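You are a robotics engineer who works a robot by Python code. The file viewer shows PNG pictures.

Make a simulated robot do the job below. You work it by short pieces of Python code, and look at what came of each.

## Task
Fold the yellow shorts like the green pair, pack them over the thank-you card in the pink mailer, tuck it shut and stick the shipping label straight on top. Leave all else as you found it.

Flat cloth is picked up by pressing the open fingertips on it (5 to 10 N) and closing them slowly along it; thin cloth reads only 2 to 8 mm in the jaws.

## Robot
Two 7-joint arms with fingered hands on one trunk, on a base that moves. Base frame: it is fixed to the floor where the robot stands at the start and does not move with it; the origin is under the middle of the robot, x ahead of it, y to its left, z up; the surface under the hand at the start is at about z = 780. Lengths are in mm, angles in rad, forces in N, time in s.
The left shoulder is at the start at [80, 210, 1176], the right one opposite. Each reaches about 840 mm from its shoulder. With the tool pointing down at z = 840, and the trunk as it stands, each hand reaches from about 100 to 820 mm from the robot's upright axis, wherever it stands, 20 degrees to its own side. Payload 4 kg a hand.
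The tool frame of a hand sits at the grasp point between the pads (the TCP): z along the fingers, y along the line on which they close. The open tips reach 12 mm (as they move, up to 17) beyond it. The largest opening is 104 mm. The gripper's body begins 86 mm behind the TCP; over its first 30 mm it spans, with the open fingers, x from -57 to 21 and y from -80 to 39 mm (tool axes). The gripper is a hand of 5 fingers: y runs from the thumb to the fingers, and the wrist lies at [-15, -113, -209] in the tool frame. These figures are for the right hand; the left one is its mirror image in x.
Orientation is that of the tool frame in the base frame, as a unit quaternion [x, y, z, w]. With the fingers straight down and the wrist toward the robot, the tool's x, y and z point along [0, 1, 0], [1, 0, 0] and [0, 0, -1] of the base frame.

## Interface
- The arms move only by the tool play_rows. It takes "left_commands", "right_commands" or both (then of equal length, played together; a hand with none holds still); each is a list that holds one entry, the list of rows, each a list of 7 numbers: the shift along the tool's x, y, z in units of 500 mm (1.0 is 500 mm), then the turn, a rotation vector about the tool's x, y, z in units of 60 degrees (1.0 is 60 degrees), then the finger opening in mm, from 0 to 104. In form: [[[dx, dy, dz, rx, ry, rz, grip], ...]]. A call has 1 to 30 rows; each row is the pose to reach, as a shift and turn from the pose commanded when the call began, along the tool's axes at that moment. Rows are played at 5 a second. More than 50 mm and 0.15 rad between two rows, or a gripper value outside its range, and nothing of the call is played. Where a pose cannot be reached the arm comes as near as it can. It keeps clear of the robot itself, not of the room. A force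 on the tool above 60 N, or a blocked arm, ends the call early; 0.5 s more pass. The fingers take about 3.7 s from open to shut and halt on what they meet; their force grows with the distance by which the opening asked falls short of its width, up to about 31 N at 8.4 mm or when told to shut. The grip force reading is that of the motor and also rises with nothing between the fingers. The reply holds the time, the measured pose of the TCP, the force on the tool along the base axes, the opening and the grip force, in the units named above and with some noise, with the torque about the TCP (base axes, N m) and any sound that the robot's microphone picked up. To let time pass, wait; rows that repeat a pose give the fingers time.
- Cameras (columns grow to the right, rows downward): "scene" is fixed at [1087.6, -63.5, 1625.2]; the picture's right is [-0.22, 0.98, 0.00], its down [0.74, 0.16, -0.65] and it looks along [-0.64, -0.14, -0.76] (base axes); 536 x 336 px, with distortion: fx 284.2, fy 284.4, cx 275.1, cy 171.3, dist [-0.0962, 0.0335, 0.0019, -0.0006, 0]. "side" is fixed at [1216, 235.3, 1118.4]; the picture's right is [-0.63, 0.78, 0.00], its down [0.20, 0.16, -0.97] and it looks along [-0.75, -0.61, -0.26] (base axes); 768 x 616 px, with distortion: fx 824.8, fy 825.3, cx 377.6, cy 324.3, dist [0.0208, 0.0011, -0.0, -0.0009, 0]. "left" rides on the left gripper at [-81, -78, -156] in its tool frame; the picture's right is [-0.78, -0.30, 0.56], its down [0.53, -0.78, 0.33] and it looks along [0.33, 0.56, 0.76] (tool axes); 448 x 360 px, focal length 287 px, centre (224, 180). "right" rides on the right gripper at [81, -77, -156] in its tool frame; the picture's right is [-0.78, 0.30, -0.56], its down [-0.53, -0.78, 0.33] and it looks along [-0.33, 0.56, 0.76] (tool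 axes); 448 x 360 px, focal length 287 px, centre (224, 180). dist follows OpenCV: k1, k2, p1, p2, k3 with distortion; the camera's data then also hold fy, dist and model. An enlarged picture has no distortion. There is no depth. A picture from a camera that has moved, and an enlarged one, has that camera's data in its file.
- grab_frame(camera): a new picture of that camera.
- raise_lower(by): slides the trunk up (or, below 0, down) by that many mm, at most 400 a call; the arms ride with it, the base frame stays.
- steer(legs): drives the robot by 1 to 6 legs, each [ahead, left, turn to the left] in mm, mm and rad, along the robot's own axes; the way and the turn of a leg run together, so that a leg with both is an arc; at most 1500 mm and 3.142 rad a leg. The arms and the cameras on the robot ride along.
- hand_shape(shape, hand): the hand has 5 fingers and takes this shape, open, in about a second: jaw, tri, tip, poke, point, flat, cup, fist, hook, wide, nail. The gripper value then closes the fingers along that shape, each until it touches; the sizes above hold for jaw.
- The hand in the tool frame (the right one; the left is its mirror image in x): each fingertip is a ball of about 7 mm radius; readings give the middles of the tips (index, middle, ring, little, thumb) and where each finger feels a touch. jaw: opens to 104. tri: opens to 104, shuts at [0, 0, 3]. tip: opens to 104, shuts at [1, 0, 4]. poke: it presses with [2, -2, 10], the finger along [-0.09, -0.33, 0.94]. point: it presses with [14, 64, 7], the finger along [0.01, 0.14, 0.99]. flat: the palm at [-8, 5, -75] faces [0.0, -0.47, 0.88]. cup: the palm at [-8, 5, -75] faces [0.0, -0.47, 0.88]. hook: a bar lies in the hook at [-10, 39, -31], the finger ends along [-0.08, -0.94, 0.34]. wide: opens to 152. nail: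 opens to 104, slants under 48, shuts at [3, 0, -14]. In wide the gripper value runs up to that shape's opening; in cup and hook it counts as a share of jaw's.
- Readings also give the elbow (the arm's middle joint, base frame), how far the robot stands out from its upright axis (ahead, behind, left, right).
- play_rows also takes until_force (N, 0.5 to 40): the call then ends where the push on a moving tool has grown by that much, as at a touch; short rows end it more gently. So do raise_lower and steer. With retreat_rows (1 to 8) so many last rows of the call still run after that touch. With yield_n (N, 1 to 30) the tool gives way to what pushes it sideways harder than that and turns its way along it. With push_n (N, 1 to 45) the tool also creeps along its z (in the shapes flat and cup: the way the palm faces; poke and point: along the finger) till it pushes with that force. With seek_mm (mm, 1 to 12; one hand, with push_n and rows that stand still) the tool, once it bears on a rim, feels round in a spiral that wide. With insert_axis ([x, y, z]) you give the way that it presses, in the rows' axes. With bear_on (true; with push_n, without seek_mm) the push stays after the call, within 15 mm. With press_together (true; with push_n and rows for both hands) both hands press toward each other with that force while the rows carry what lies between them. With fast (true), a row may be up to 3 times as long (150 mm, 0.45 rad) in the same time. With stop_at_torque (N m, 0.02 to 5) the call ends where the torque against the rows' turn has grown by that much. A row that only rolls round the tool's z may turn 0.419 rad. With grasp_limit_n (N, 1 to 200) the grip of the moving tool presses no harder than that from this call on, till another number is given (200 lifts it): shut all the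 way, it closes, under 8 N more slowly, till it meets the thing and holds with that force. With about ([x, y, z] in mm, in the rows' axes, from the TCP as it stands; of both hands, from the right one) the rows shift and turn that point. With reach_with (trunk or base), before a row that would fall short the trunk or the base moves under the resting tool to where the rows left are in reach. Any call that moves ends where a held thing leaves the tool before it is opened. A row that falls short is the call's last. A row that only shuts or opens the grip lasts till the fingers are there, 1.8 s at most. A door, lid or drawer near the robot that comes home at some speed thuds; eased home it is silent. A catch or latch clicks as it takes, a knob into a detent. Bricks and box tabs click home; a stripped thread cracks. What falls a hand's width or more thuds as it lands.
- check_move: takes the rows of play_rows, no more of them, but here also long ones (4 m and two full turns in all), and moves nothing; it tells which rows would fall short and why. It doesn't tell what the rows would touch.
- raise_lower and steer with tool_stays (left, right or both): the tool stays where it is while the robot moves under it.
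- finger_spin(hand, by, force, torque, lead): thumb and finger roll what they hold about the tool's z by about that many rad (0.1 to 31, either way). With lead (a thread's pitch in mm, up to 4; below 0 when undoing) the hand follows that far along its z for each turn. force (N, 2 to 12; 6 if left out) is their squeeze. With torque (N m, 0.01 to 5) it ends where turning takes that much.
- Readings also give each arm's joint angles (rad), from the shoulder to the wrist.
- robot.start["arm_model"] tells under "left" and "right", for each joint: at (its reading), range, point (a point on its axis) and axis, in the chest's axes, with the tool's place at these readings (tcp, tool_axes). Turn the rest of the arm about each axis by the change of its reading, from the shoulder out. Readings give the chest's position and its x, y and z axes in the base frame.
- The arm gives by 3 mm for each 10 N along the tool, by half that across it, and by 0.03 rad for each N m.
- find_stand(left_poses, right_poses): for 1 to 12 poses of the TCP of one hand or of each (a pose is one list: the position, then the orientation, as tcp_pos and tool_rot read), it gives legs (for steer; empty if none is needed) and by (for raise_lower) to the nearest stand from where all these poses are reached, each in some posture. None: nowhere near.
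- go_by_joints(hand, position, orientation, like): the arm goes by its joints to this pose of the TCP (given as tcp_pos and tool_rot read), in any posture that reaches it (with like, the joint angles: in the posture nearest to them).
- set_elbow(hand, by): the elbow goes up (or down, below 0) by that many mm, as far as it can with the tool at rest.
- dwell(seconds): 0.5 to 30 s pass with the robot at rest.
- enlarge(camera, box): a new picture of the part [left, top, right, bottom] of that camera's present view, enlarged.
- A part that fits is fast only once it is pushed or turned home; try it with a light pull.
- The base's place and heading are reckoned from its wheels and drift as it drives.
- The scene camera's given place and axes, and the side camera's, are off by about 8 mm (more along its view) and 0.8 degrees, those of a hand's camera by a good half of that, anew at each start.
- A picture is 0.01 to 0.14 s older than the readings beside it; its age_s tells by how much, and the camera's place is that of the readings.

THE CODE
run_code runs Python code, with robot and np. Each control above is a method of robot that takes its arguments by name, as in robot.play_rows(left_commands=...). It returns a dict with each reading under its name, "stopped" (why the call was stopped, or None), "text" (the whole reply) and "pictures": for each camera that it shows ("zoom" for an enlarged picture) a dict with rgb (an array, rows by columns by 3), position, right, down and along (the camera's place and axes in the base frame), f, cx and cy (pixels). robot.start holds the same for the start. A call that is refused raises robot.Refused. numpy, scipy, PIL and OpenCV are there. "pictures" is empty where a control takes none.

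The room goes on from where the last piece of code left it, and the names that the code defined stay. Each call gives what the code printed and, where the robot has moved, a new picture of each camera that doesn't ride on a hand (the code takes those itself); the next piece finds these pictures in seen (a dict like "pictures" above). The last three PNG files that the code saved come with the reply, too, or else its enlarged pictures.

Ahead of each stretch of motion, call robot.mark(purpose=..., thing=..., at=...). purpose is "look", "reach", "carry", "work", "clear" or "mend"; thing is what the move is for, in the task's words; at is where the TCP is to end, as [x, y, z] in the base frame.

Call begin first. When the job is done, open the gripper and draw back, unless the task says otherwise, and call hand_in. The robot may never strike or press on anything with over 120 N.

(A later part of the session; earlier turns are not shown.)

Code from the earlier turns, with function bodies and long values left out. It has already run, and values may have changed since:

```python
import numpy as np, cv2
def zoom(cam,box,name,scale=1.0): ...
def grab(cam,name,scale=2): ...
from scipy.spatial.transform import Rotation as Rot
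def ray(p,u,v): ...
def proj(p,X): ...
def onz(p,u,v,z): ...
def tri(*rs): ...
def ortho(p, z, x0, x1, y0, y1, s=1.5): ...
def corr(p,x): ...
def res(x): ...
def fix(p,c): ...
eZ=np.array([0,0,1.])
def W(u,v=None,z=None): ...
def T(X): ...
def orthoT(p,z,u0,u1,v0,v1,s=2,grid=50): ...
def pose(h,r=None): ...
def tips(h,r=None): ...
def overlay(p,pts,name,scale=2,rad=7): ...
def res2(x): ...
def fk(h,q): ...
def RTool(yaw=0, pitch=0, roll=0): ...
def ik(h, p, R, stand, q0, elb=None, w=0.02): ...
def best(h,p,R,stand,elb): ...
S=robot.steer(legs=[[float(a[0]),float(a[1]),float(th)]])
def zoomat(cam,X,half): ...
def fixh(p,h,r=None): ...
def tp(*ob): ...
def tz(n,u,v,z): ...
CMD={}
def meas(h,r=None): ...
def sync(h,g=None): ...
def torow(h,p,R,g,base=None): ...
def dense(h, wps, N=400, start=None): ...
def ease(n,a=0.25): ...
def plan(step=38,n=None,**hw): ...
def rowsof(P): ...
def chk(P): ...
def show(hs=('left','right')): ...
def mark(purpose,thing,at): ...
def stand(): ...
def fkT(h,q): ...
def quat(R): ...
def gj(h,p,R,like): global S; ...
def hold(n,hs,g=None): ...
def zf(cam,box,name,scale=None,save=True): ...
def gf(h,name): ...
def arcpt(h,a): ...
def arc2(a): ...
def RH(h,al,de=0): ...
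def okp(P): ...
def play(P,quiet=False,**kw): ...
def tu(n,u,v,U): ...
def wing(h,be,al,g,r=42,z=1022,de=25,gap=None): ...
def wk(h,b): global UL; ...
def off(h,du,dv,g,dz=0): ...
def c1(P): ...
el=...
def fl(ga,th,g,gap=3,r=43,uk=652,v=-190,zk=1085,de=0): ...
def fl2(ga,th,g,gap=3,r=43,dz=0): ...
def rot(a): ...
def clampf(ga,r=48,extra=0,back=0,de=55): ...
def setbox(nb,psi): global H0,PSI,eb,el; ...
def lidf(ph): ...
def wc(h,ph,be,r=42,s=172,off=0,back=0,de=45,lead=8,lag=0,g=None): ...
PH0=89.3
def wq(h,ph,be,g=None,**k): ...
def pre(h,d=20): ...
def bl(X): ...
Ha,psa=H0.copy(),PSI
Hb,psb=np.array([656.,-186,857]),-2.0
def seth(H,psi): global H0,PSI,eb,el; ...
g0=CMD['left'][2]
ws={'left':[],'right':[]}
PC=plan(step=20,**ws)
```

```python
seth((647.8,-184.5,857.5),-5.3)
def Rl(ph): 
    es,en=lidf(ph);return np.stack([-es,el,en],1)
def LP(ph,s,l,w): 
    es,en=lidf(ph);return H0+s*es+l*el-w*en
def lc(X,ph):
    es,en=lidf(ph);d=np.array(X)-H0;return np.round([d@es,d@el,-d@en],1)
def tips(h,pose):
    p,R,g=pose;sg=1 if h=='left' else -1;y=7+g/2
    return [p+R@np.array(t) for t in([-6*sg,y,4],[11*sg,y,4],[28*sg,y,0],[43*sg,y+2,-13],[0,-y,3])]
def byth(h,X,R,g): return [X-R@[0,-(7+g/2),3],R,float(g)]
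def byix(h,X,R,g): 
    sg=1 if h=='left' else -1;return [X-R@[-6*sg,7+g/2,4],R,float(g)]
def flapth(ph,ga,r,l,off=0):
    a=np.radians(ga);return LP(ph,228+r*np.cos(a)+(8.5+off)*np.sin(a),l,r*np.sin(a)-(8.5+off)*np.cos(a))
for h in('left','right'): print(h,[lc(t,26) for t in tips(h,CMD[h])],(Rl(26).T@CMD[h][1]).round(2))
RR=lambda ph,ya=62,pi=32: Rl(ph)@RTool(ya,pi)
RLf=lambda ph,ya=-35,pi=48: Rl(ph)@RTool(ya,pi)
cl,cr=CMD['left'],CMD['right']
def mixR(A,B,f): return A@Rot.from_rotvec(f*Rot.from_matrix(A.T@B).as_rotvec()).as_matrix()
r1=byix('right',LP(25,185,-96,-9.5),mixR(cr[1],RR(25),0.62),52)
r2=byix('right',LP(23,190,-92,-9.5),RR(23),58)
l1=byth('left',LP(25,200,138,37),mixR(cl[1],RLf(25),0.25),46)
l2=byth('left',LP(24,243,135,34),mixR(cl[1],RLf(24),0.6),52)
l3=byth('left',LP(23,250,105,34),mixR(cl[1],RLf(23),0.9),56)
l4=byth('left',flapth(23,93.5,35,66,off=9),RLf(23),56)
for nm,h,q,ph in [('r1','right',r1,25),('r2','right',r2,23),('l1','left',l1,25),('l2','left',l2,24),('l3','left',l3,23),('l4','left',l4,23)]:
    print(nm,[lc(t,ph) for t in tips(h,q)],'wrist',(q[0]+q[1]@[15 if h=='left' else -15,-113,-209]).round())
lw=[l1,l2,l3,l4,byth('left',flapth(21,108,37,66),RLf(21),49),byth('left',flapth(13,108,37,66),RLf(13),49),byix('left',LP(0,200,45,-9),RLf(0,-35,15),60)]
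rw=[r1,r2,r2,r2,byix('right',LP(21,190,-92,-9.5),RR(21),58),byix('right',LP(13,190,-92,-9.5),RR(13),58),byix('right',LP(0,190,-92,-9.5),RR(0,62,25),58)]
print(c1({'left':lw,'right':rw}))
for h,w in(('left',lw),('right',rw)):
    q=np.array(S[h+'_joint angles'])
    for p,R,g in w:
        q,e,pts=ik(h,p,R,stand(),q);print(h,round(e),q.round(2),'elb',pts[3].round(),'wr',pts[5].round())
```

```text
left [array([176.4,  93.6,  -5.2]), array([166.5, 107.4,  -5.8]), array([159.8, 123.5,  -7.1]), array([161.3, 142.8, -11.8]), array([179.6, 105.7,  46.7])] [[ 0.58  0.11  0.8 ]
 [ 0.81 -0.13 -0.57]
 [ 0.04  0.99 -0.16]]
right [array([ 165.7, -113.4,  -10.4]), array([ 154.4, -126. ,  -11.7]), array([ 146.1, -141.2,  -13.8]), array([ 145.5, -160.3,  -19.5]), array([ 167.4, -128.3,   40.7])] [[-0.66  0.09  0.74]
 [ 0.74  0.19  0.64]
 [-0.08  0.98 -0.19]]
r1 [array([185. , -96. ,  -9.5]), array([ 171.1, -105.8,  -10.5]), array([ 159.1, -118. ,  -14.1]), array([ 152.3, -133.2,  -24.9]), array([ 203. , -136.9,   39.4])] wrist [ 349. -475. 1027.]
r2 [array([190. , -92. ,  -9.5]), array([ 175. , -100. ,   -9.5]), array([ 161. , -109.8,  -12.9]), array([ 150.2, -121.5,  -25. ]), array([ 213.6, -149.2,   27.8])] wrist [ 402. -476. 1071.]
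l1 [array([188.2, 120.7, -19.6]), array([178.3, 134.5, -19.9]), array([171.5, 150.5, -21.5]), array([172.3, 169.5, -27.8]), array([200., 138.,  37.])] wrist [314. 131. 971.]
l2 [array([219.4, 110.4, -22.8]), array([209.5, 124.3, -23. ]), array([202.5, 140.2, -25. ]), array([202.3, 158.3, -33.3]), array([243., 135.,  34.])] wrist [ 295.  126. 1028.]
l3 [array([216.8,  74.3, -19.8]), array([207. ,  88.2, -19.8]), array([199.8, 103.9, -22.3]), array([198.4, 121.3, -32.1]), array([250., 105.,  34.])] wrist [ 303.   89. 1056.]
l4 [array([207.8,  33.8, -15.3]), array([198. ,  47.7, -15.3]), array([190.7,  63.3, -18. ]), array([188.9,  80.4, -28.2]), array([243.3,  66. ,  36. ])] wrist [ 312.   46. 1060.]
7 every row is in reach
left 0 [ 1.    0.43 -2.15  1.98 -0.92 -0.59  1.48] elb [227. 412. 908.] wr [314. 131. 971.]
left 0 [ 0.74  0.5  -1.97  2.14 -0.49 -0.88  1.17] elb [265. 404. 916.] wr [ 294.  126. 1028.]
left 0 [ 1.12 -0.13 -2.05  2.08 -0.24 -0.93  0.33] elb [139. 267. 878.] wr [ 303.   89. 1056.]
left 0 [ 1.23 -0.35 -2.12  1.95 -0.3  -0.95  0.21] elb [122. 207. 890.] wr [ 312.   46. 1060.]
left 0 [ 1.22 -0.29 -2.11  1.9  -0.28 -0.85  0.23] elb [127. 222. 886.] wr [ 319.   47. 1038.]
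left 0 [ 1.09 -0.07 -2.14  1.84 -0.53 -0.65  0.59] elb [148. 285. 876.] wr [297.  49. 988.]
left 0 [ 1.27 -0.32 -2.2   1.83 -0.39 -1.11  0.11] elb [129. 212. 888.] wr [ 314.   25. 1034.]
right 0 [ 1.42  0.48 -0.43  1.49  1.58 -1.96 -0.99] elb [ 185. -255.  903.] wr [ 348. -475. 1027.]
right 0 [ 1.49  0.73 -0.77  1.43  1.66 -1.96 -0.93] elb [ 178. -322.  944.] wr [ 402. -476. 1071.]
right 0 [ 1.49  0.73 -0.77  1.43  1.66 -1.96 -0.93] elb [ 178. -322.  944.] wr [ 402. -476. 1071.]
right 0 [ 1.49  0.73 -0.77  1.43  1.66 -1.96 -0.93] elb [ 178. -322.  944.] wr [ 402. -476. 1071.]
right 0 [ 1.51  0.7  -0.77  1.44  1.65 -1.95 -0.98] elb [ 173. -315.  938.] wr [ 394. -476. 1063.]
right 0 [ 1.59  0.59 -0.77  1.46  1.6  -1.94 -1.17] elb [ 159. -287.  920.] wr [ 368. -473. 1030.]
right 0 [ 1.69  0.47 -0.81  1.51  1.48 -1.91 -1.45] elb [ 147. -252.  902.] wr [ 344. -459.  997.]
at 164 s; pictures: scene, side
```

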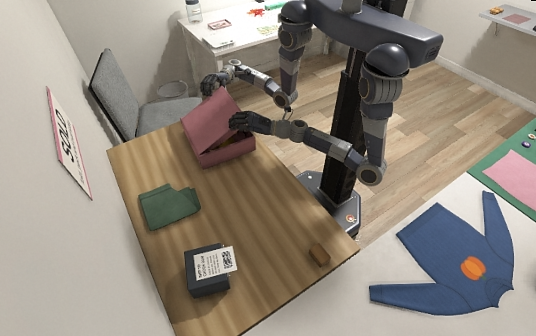

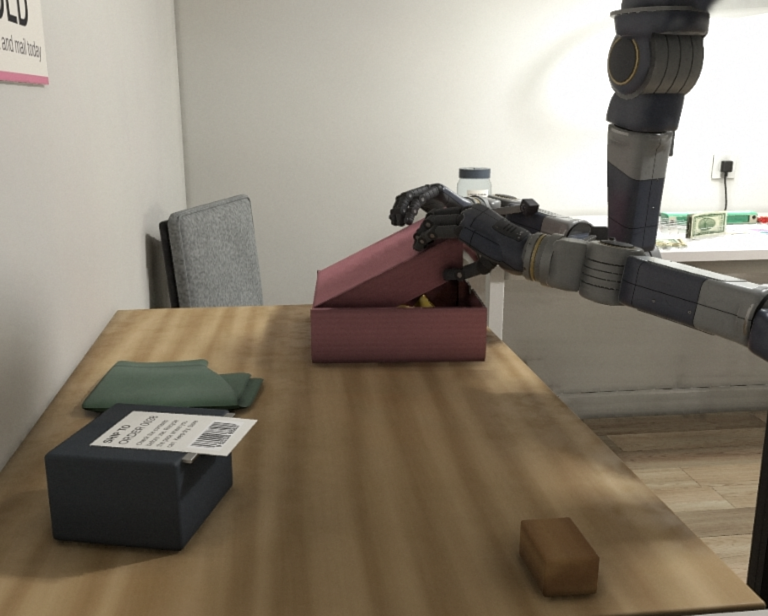

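```python
RR=lambda ph,ya=48,pi=44: Rl(ph)@RTool(ya,pi)
RLf=lambda ph,ya=-44,pi=48: Rl(ph)@RTool(ya,pi)
r1=byix('right',LP(25.5,172,-106,-9.5),mixR(cr[1],RR(25),0.45),50)
r2=byix('right',LP(23,182,-98,-9.5),RR(23),72)
l0=byth('left',LP(26,184,134,43),mixR(cl[1],RLf(25),0.12),44)
l1=byth('left',LP(25,205,140,38),mixR(cl[1],RLf(25),0.3),48)
l2=byth('left',LP(24,243,135,34),mixR(cl[1],RLf(24),0.6),52)
l3=byth('left',LP(23,251,105,34),mixR(cl[1],RLf(23),0.9),56)
l4=byth('left',flapth(23,93.5,35,68,off=10),RLf(23),56)
Pa=plan(n=4,left=[l0],right=[r1])
sv={h:list(CMD[h]) for h in CMD}
Fl,_=dense('left',[l0,l1,l2,l3,l4]);Fr,_=dense('right',[r1,r2])
n=14
PD={'left':[Fl(min(1,s)) for s in ease(n)],'right':[Fr(min(1,s*1.5)) for s in ease(n)]}
for a,b in zip(PD['left'],PD['right']):
    ta,tb=tips('left',a),tips('right',b)
    print(lc(ta[4],24),lc(ta[0],24),'|',lc(tb[4],24),lc(tb[0],24))
for h in PD:
    q=[CMD[h]]+PD[h];print(h,max(Rot.from_matrix(a[1].T@b[1]).magnitude() for a,b in zip(q,q[1:])))
print(c1(PD))
q=np.array(S['right_joint angles'])
for p,R,g in [r1,r2,byix('right',LP(13,182,-98,-9.5),RR(13),72)]:
    q,e,pts=ik('right',p,R,stand(),q);print(round(e),q.round(2),'elb',pts[3].round(),'wr',pts[5].round())
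```

```text
[181.3 113.6  39.5] [175.7 100.9 -13.2] | [ 170.2 -128.5   35.3] [ 165.7 -112.6  -16.1]
[182.9 125.6  38.3] [176.  111.9 -16. ] | [ 172.9 -128.9   36.1] [ 166.6 -111.4  -16. ]
[185.9 134.7  36.2] [177.2 119.3 -19.7] | [ 177.  -129.7   37.5] [ 168.  -109.7  -15.7]
[196.2 138.8  34.8] [184.7 121.1 -22.3] | [ 182.7 -131.3   39.6] [ 169.9 -107.6  -15. ]
[208.9 140.   34.2] [194.7 119.8 -23.5] | [ 188.7 -133.6   42. ] [ 171.9 -105.8  -13.9]
[223.5 139.   33.4] [206.7 116.3 -24.2] | [ 195.4 -136.6   44.8] [ 174.1 -104.   -12.4]
[237.2 136.8  33.3] [218.  111.4 -23.9] | [ 202.8 -140.1   47.8] [ 176.7 -102.   -10.6]
[244.6 133.7  34.6] [223.  105.7 -22. ] | [ 210.9 -144.2   50.8] [179.5 -99.9  -8.5]
[248.7 124.9  36.5] [224.3  93.6 -19.4] | [ 218.5 -148.5   53.3] [182.1 -98.   -6.3]
[250.6 111.9  38. ] [223.8  77.6 -16.9] | [ 218.5 -148.5   53.3] [182.1 -98.   -6.3]
[249.5  97.5  38.7] [221.6  61.6 -14.9] | [ 218.5 -148.5   53.3] [182.1 -98.   -6.3]
[247.5  84.4  39.4] [218.8  47.7 -13.2] | [ 218.5 -148.5   53.3] [182.1 -98.   -6.3]
[245.3  74.2  40. ] [216.3  37.  -12.1] | [ 218.5 -148.5   53.3] [182.1 -98.   -6.3]
[243.7  68.   40.3] [214.5  30.6 -11.5] | [ 218.5 -148.5   53.3] [182.1 -98.   -6.3]
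left 0.061624210862062656
right 0.07720779644076774
14 every row is in reach
0 [ 1.35  0.3  -0.19  1.55  1.56 -1.86 -1.07] elb [ 186. -200.  884.] wr [ 307. -457.  983.]
0 [ 1.46  0.44 -0.42  1.6   1.47 -1.96 -0.93] elb [ 179. -243.  897.] wr [ 328. -462. 1041.]
0 [ 1.52  0.32 -0.39  1.55  1.47 -1.95 -1.21] elb [ 171. -208.  886.] wr [ 301. -459.  987.]
at 164 s; pictures: scene, side
```

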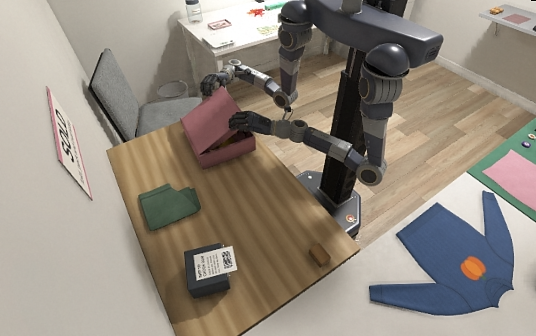

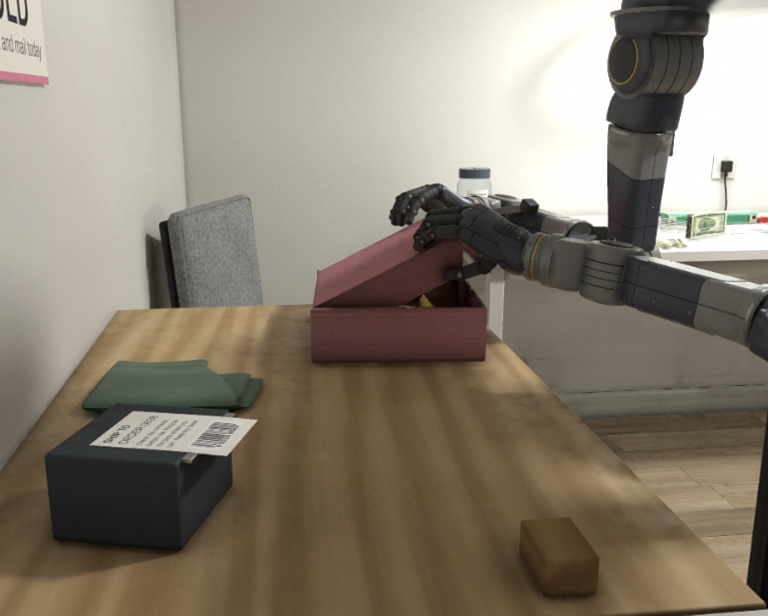

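```python
mark('reach','mailer front flap',l4[0])
r=play(PD)
for h in('left','right'): print(h,S[h+'_touch'])
zf('scene',[165,75,275,175],'a1')
zf('side',[290,170,540,380],'a2')
gf('left','a4')
```

```text
t 167.3 stopped: None
left [ 439.6 -112.1  940. ] err [-0.1 -0.4  0.4] 0.006 F [-1.5  3.4 -2.9] grip 55.4 0.1 elb [340. 348. 936.] q [ 0.21  0.65 -1.51  1.97 -0.04 -0.95  1.04]
right [ 445.7 -293.2  919.9] err [-0.2  0.2  0.3] 0.003 F [1.3 0.4 1.7] grip 72.4 0.1 elb [ 184. -239.  896.] q [ 1.43  0.43 -0.36  1.61  1.45 -1.98 -0.92]
  | right_touch: [[7.0, 38.6, 7.5], [-11.0, 38.6, 9.1], -, -, -]
  | left joints allow a turn about the tool's z of: [2.094, -1.396]
  | right joints allow a turn about the tool's z of: [1.745, -2.269]
Traceback (most recent call last):
  File "code86", line 3, in <module>
    for h in('left','right'): print(h,S[h+'_touch'])
                                      ~^^^^^^^^^^^^
KeyError: 'left_touch'
at 167 s; pictures: scene, side
```

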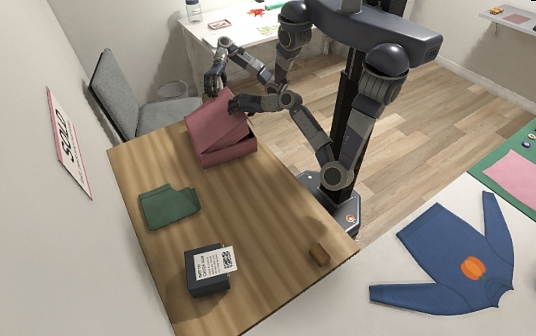

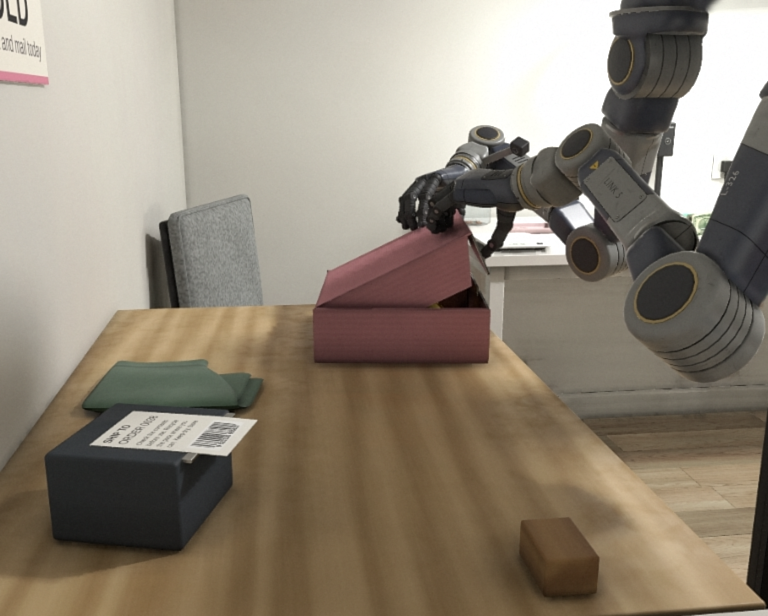

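```python
zf('scene',[165,75,275,175],'a1')
zf('side',[290,170,540,380],'a2')
gf('left','a4');None
```

```text
at 167 s; pictures: a1.png, a2.png, a4.png
```

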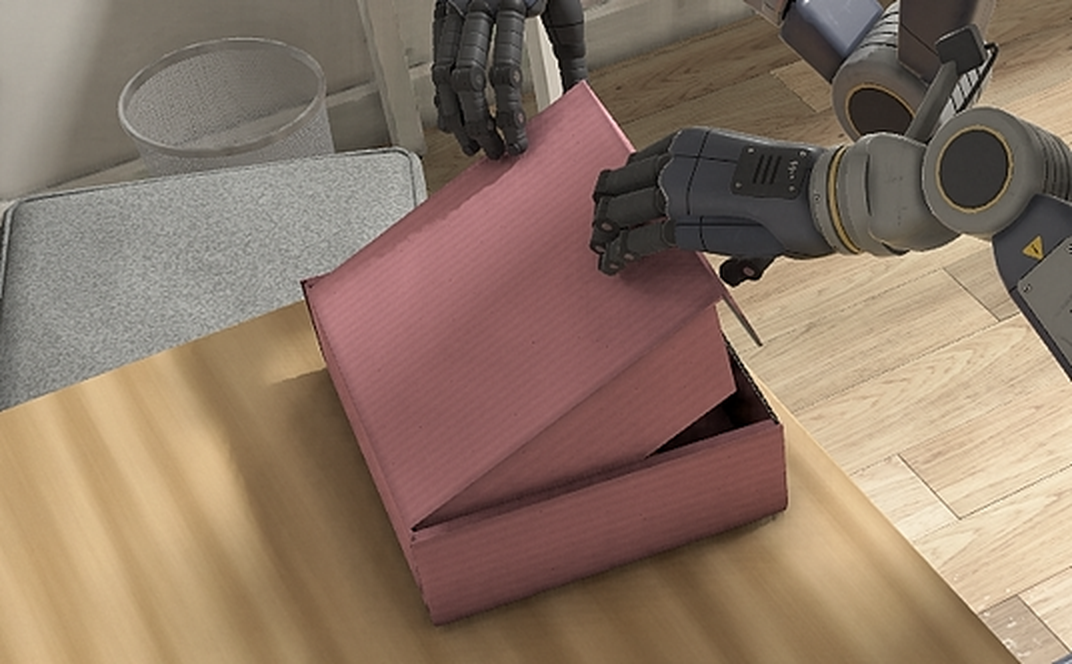

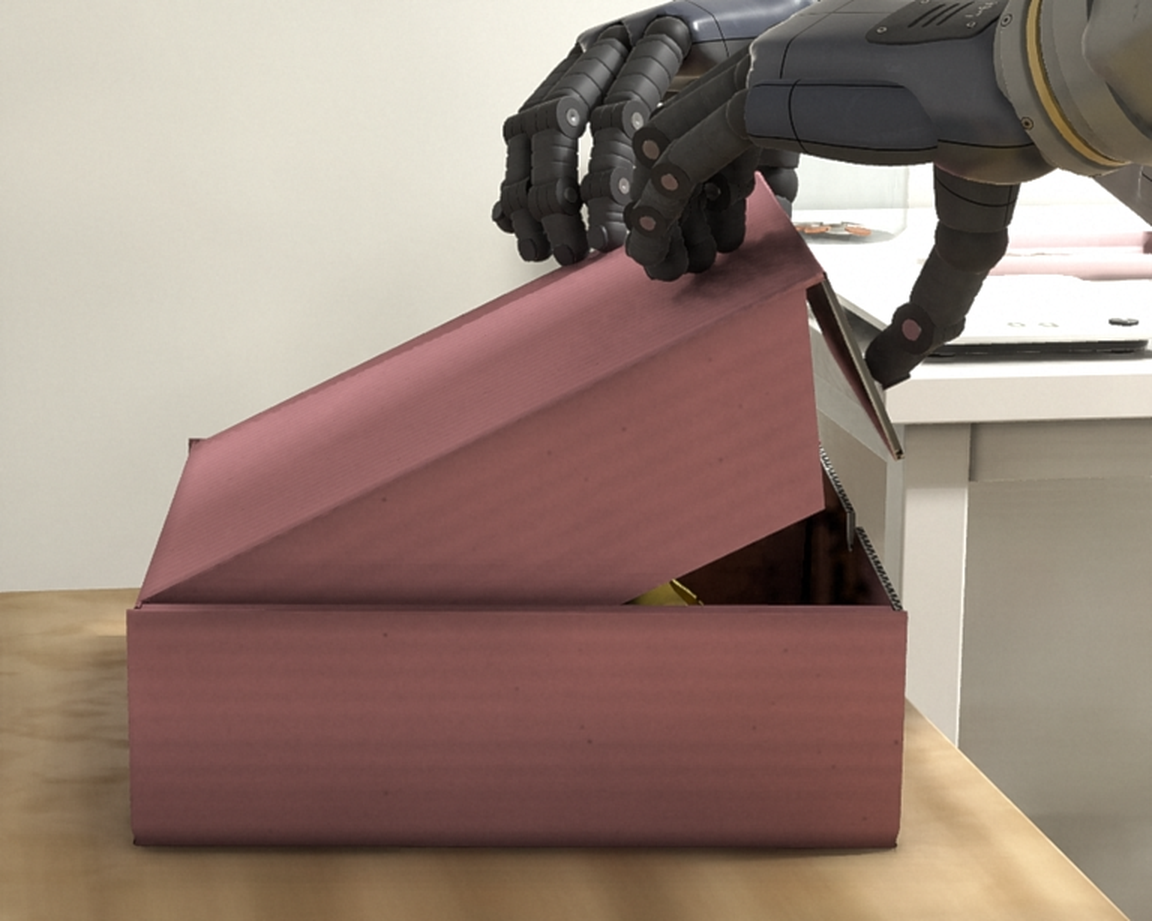

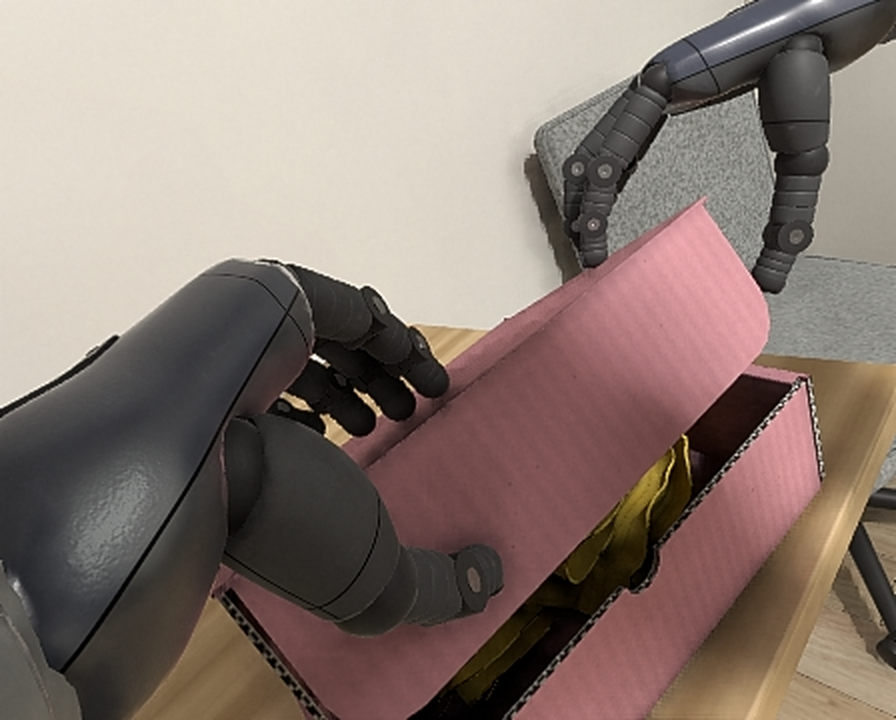

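```python
for nm,ob in dict(nb=[('a1',437,625),('a2',134,845)],nf=[('a1',786,509),('a2',896,847)],nft=[('a1',783,424),('a2',906,612)],nbt=[('a1',412,543),('a2',128,611)],fbt=[('a1',302,281),('a2',189,439)],farlid=[('a1',585,81),('a4',704,198),('a2',758,173)],nearlid=[('a1',723,291),('a2',824,275)],tip=[('a1',760,345),('a2',900,457)],wing=[('a1',736,391),('a2',824,509)]).items():
    X,e=tp(*ob);print(nm,X,e,bl(X),lc(X,23.5))
print('ff',bl(tz('a4',808,377,857)),tz('a4',808,377,857))
for h in('left','right'):
    p,R=meas(h)
    print(h,[lc(p+R@np.array(t),23.5) for t in S[h+'_fingertips']])
```

```text
nb [658.2 -53.1 782.3] [0.7 0.7] [ -1.8 131.8 -75.2] [-28.4 131.8  69.7]
nf [426.9 -21.5 782. ] [0.2 0.2] [-235.   141.9  -75.5] [185.4 141.9 162.9]
nft [426.4 -20.4 856.8] [0.2 0.2] [-235.6  142.9   -0.7] [215.8 142.9  94.6]
nbt [658.9 -52.  856.7] [0.3 0.3] [ -1.2 133.   -0.8] [  0.8 133.    1.2]
fbt [ 622.1 -315.4  856.8] [0.5 0.5] [ -13.5 -132.7   -0.7] [  12.1 -132.7    6. ]
farlid [ 417.5 -275.7  957.7] [0.3 0.2 0.3] [-220.9 -112.1  100.2] [ 242.5 -112.1   -3.8]
nearlid [449.5 -40.8 956.5] [0.5 0.5] [-210.7  124.8   99. ] [232.7 124.8  -6.8]
tip [422.7 -48.9 898.4] [0.3 0.3] [-236.7  114.2   40.9] [233.3 114.2  56.9]
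wing [450.  -32.9 886.4] [0.2 0.2] [-211.   132.7   28.9] [205.  132.7  57.6]
ff [-247.8 -122.4   -0.5] [ 389.8 -283.5  857. ]
left [array([214.3,  30.7, -13.1]), array([202.8,  42.7, -13.6]), array([192.8,  55.8, -18. ]), array([188. ,  72.8, -26.2]), array([244.6,  67.9,  37.9])]
right [array([182.4, -97.8,  -7.8]), array([ 171. , -110.2,   -8.1]), array([ 158.2, -121.4,  -11.6]), array([ 153.6, -138.9,  -22.1]), array([ 220. , -148.9,   52.5])]
at 167 s; pictures: none, as the robot has not moved
```

```python
seth((639.0,-183.5,857.5),-7.9)
for h in('left','right'): print(h,[lc(t,25.5) for t in tips(h,CMD[h])])
sR,lR,wR=lc(tips('right',CMD['right'])[0],25.5)
Rr0=Rl(25.5).T@CMD['right'][1]
rp=lambda ph,w=-9.5: byix('right',LP(ph,sR,lR,w),Rl(ph)@Rr0,72)
RLf=lambda ph,ya=-42,pi=43: Rl(ph)@RTool(ya,pi)
lp=lambda ph,ga,off=0: byth('left',flapth(ph,ga,37,64,off),RLf(ph),56)
print([lc(t,22) for t in tips('left',lp(22,109))])
PE=plan(n=8,left=[lp(24.5,93,2),lp(22.5,104),lp(20,110)],right=[rp(23),rp(20)])
print(c1(PE))
mark('work','mailer front flap',PE['left'][-1][0])
r=play(PE)
zf('scene',[165,75,275,175],'a1')
zf('side',[290,170,540,380],'a2')
gf('left','a4');None
```

```text
left [array([207.8,  22.1,  -9.2]), array([196.5,  34.9,  -9.5]), array([187.6,  49.6, -12.3]), array([184.3,  66.5, -22.3]), array([237.1,  57.3,  44.1])]
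right [array([ 170.1, -105.1,   -7.4]), array([ 157. , -115.9,   -8.1]), array([ 145.8, -128.9,  -11.7]), array([ 139.6, -144.1,  -23. ]), array([ 202.8, -158.2,   52.2])]
[array([189.5,  24.8,  -9.3]), array([178.1,  37.5,  -9.3]), array([168.7,  51.9, -12.2]), array([164.2,  68. , -23.1]), array([224. ,  64. ,  37.8])]
8 every row is in reach
t 169.4 stopped: None
left [ 449.1 -108.8  917.9] err [-1.  -0.2  0.9] 0.004 F [-2.4  1.8 -0.1] grip 56.2 0.0 elb [347. 353. 943.] q [ 0.23  0.69 -1.53  1.92  0.05 -0.91  0.97]
right [ 440.7 -293.1  904.8] err [-0.8 -0.4  0.4] 0.007 F [0.6 0.8 2.5] grip 73.2 0.1 elb [ 173. -224.  890.] q [ 1.51  0.37 -0.42  1.61  1.47 -1.95 -1.06]
  | left_touch: [-, -, -, -, [3.7, -31.9, 5.5]]
  | right_touch: [[6.8, 38.2, 7.8], -, -, -, -]
  | left joints allow a turn about the tool's z of: [2.094, -1.571]
  | right joints allow a turn about the tool's z of: [2.094, -2.269]
at 169 s; pictures: scene, side, a1.png, a2.png, a4.png
```

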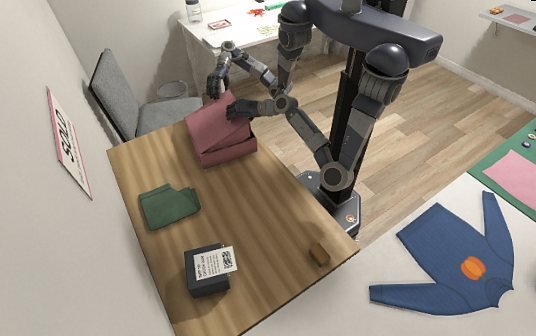

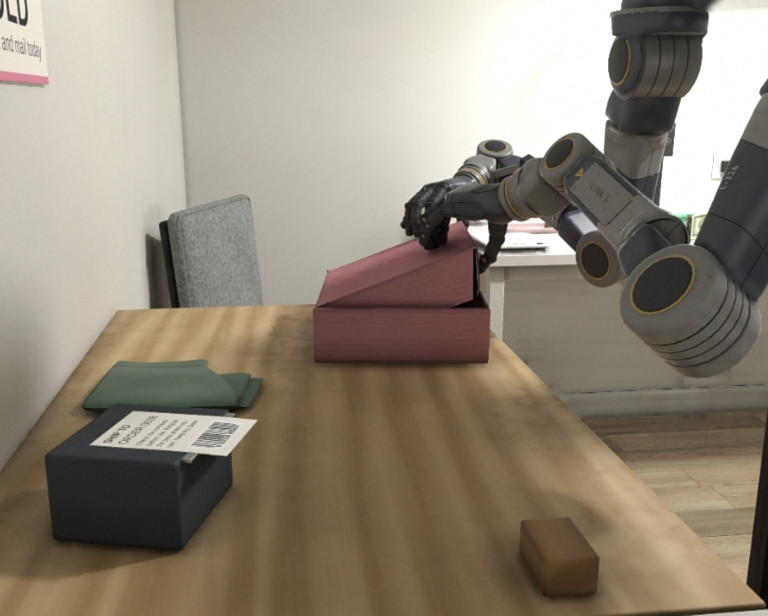

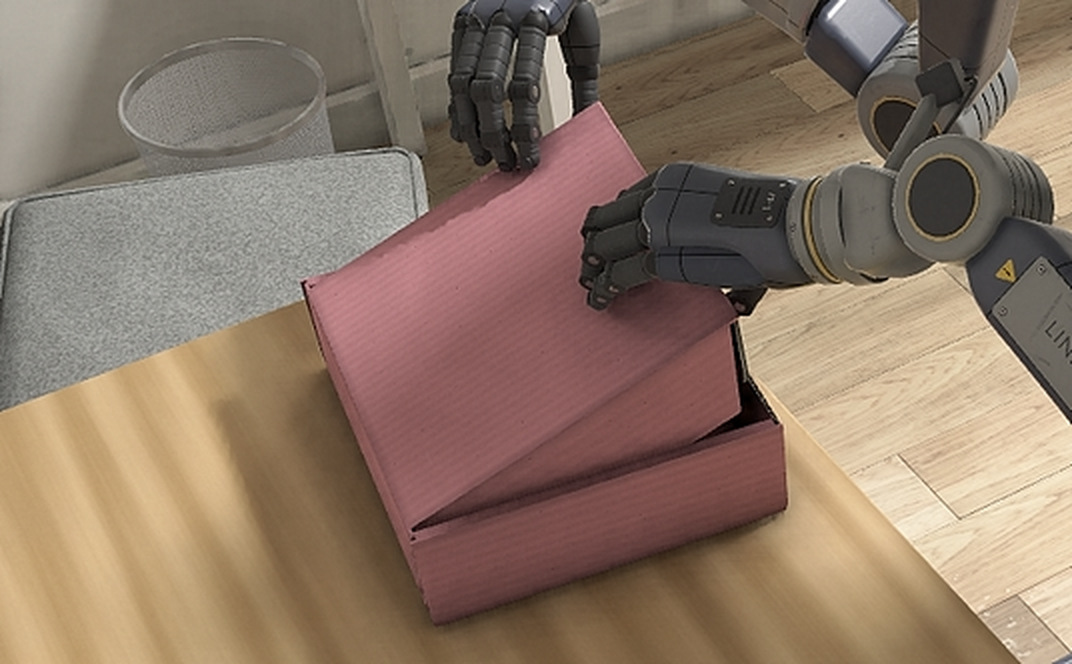

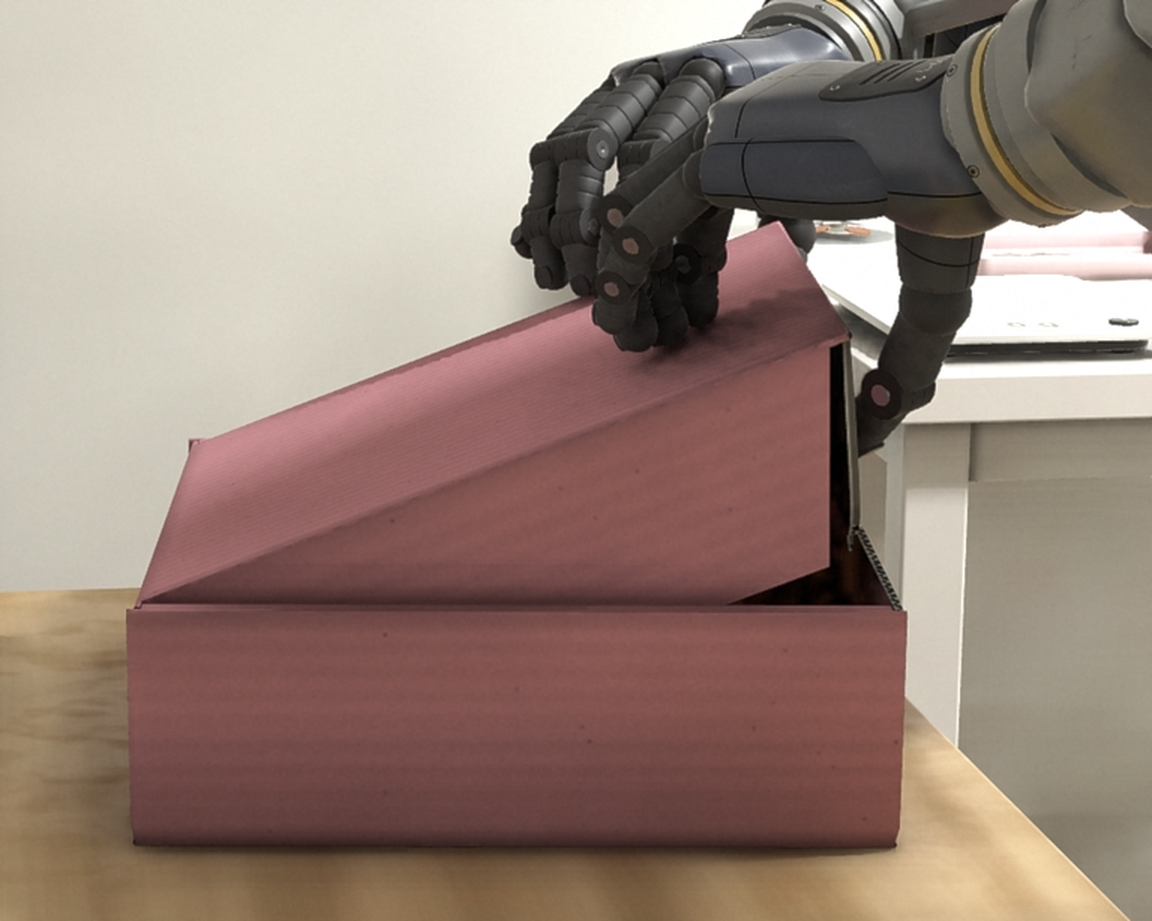

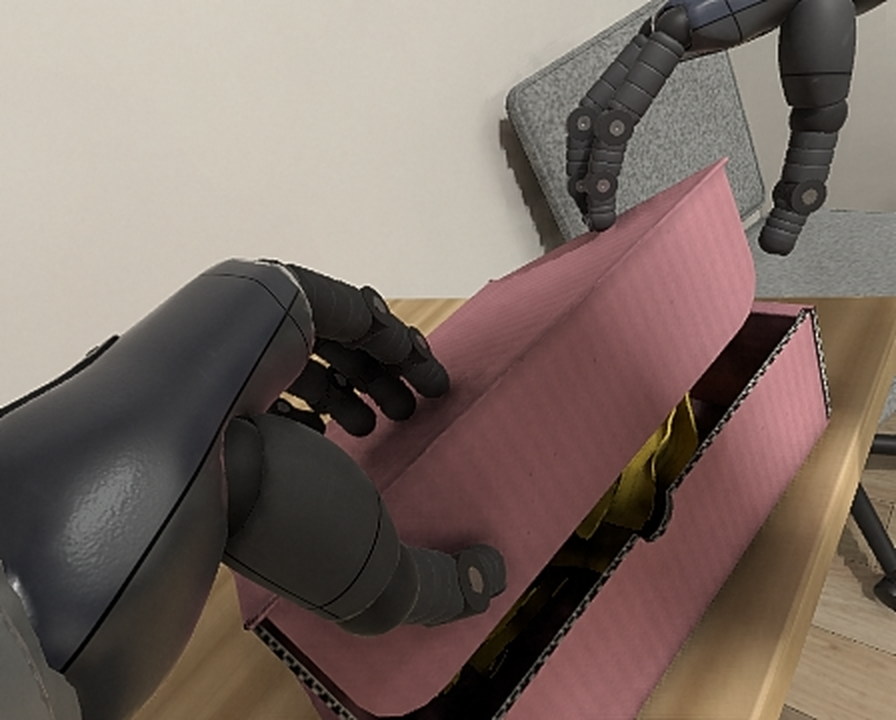

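```python
ix=lambda ph,pi,g,s=192,w=-9.3,ya=-42: byix('left',LP(ph,s,25,w),RLf(ph,ya,pi),g)
lw=[lp(16,109),lp(13,106),ix(11,33,60),ix(7,22,64),ix(3,14,68)]
for q,ph in zip(lw,[16,13,11,7,3]): print(ph,[bl(t) for t in tips('left',q)[::4]])
Fl,_=dense('left',lw)
rw=[rp(16),rp(13,-10),rp(13,-22)]
PF=plan(n=12,left=lw,right=rw)
for a,b in zip(PF['left'],PF['right']): print(bl(tips('left',a)[4]),bl(tips('left',a)[0]),bl(tips('right',b)[0]))
print(c1(PF))
```

```text
16 [array([-179.6,   24.8,   61.1]), array([-225.7,   64. ,   25.5])]
13 [array([-184.5,   24.8,   51.9]), array([-228.7,   64. ,   13.9])]
11 [array([-186.7,   25. ,   45.8]), array([-236. ,   71.4,   15.1])]
7 [array([-189.4,   25. ,   32.6]), array([-242.5,   78.1,   10.6])]
3 [array([-191.3,   25. ,   19.3]), array([-247.5,   82.9,    3.4])]
[-223.4   64.    37. ] [-175.5   24.8   70.2] [-157.  -105.1   66.2]
[-224.8   64.    29.7] [-178.    24.8   64.5] [-157.6 -105.1   64.6]
[-227.4   63.9   18. ] [-182.4   24.8   55.3] [-158.5 -105.1   62.3]
[-230.    64.7   13.4] [-185.5   25.    51. ] [-159.6 -105.1   59.7]
[-232.7   67.5   14. ] [-186.2   25.    48.9] [-160.5 -105.1   57.1]
[-235.4   70.7   15.1] [-186.5   25.    46.4] [-161.5 -105.1   54.3]
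[-237.8   73.3   14.7] [-187.4   25.    43. ] [-162.5 -105.1   51. ]
[-240.2   75.7   13. ] [-188.4   25.    38.1] [-163.3 -105.1   48.5]
[-242.6   78.2   10.6] [-189.5   25.    32.4] [-163.4 -105.1   48.5]
[-244.9   80.4    7.6] [-190.3   25.    26.7] [-162.4 -105.1   52.5]
[-246.5   82.     5. ] [-190.9   25.    22. ] [-161.4 -105.1   56.9]
[-247.5   82.9    3.4] [-191.3   25.    19.3] [-160.8 -105.1   59.7]
12 every row is in reach
at 169 s; pictures: scene, side
```

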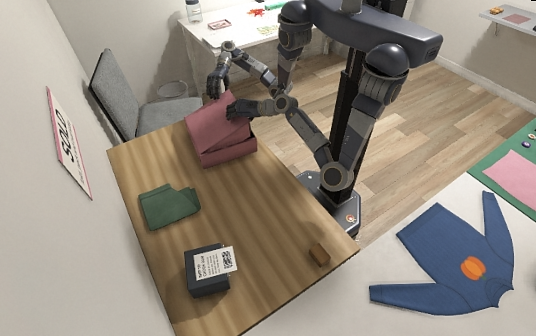

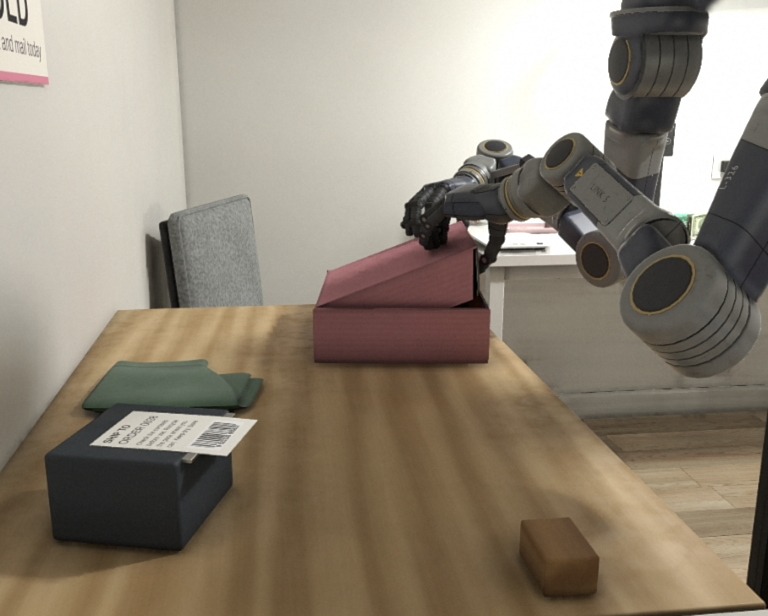

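```python
mark('work','mailer lid',PF['left'][-1][0])
r=play(PF)
zf('side',[290,220,540,380],'a2');gf('left','a4')
zf('scene',[165,75,275,175],'a1');None
```

```text
t 172.2 stopped: None
left [430.6 -98.  873.7] err [-0.5 -0.6  1.5] 0.004 F [-1.7  2.5 -0.1] grip 68.9 0.0 elb [388. 322. 973.] q [ 0.05  0.83 -1.5   1.84  0.26 -1.18  0.86]
right [ 439.6 -293.   894.6] err [-0.3 -0.4  0.4] 0.005 F [-0.6 -0.4 -1.4] grip 73.4 0.0 elb [ 170. -207.  885.] q [ 1.54  0.31 -0.39  1.59  1.5  -1.95 -1.21]
  | left_touch: [-, [6.6, 42.4, 12.1], -, -, -]
  | left joints allow a turn about the tool's z of: [3.665, -1.222]
  | right joints allow a turn about the tool's z of: [2.269, -2.094]
at 172 s; pictures: scene, side, a2.png, a4.png, a1.png
```

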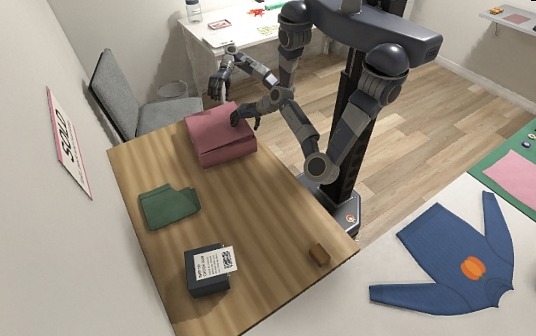

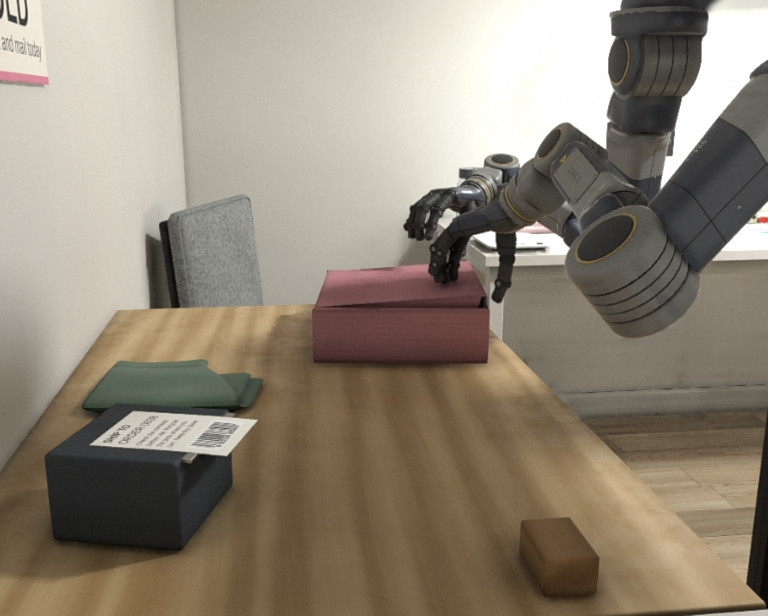

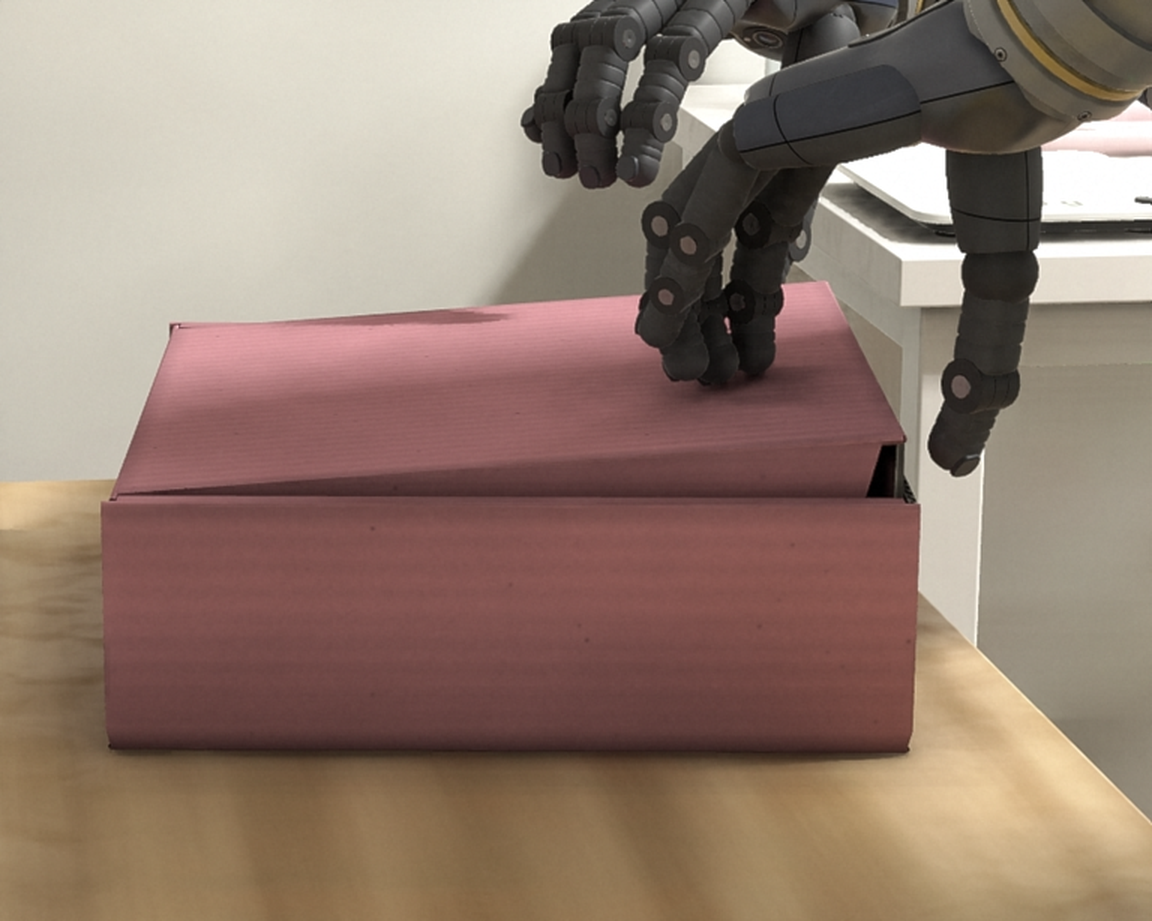

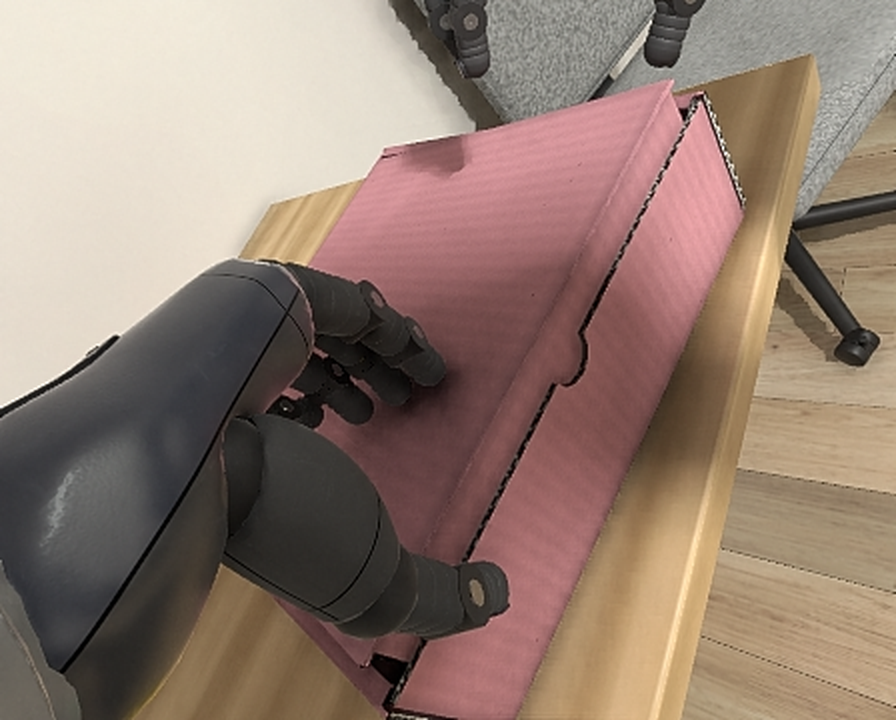

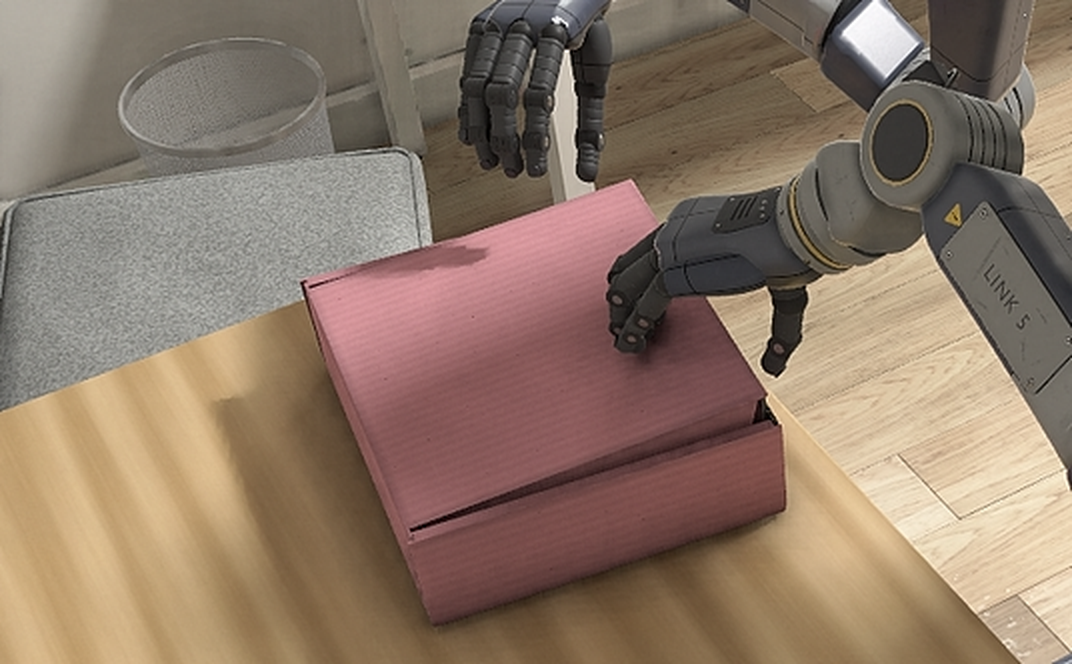

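```python
p,R,g=CMD['left']
PG={'left':[(p-eZ*d,R,g) for d in (4,8,11,14,16,18,20,22,24)]}
mark('work','mailer lid',p-eZ*18)
r=play(PG,until_force=8)
print(r['text'][-400:])
zf('side',[290,220,540,380],'a2');gf('left','a4');None
```

```text
t 174.7 stopped: stopped in row 9 (left hand): the force on the tool changed by as much as was asked; the commanded pose now lies on the row's line, as far along as the tool got
left [431.2 -97.4 856.1] err [ 0.1 -0.   7.9] 0.014 F [-0.8  1.6  1.4] grip 67.8 0.2 elb [378. 327. 963.] q [ 0.08  0.78 -1.54  1.82  0.2  -1.13  0.86]
  | left_touch: [-, [15.1, 40.2, 12.4], -, -, -]
  | left joints allow a turn about the tool's z of: [3.665, -1.396]
  | stopped in row 9 (left hand): the force on the tool changed by as much as was asked; the commanded pose now lies on the row's line, as far along as the tool got
wn, up): [-551.0, 289.0]
robot x, y, heading: [115.3, -11.7, -0.755]
stands out: [410.0, 270.0, 300.0, 600.0]
chest position: [119.9, -10.2, 1175.8]
chest axes: [[0.7283, -0.6853, -0.0014], [0.6853, 0.7283, 0.0009], [0.0004, -0.0016, 1.0]]
stopped in row 9 (left hand): the force on the tool changed by as much as was asked; the commanded pose now lies on the row's line, as far along as the tool got
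at 175 s; pictures: scene, side, a2.png, a4.png
```

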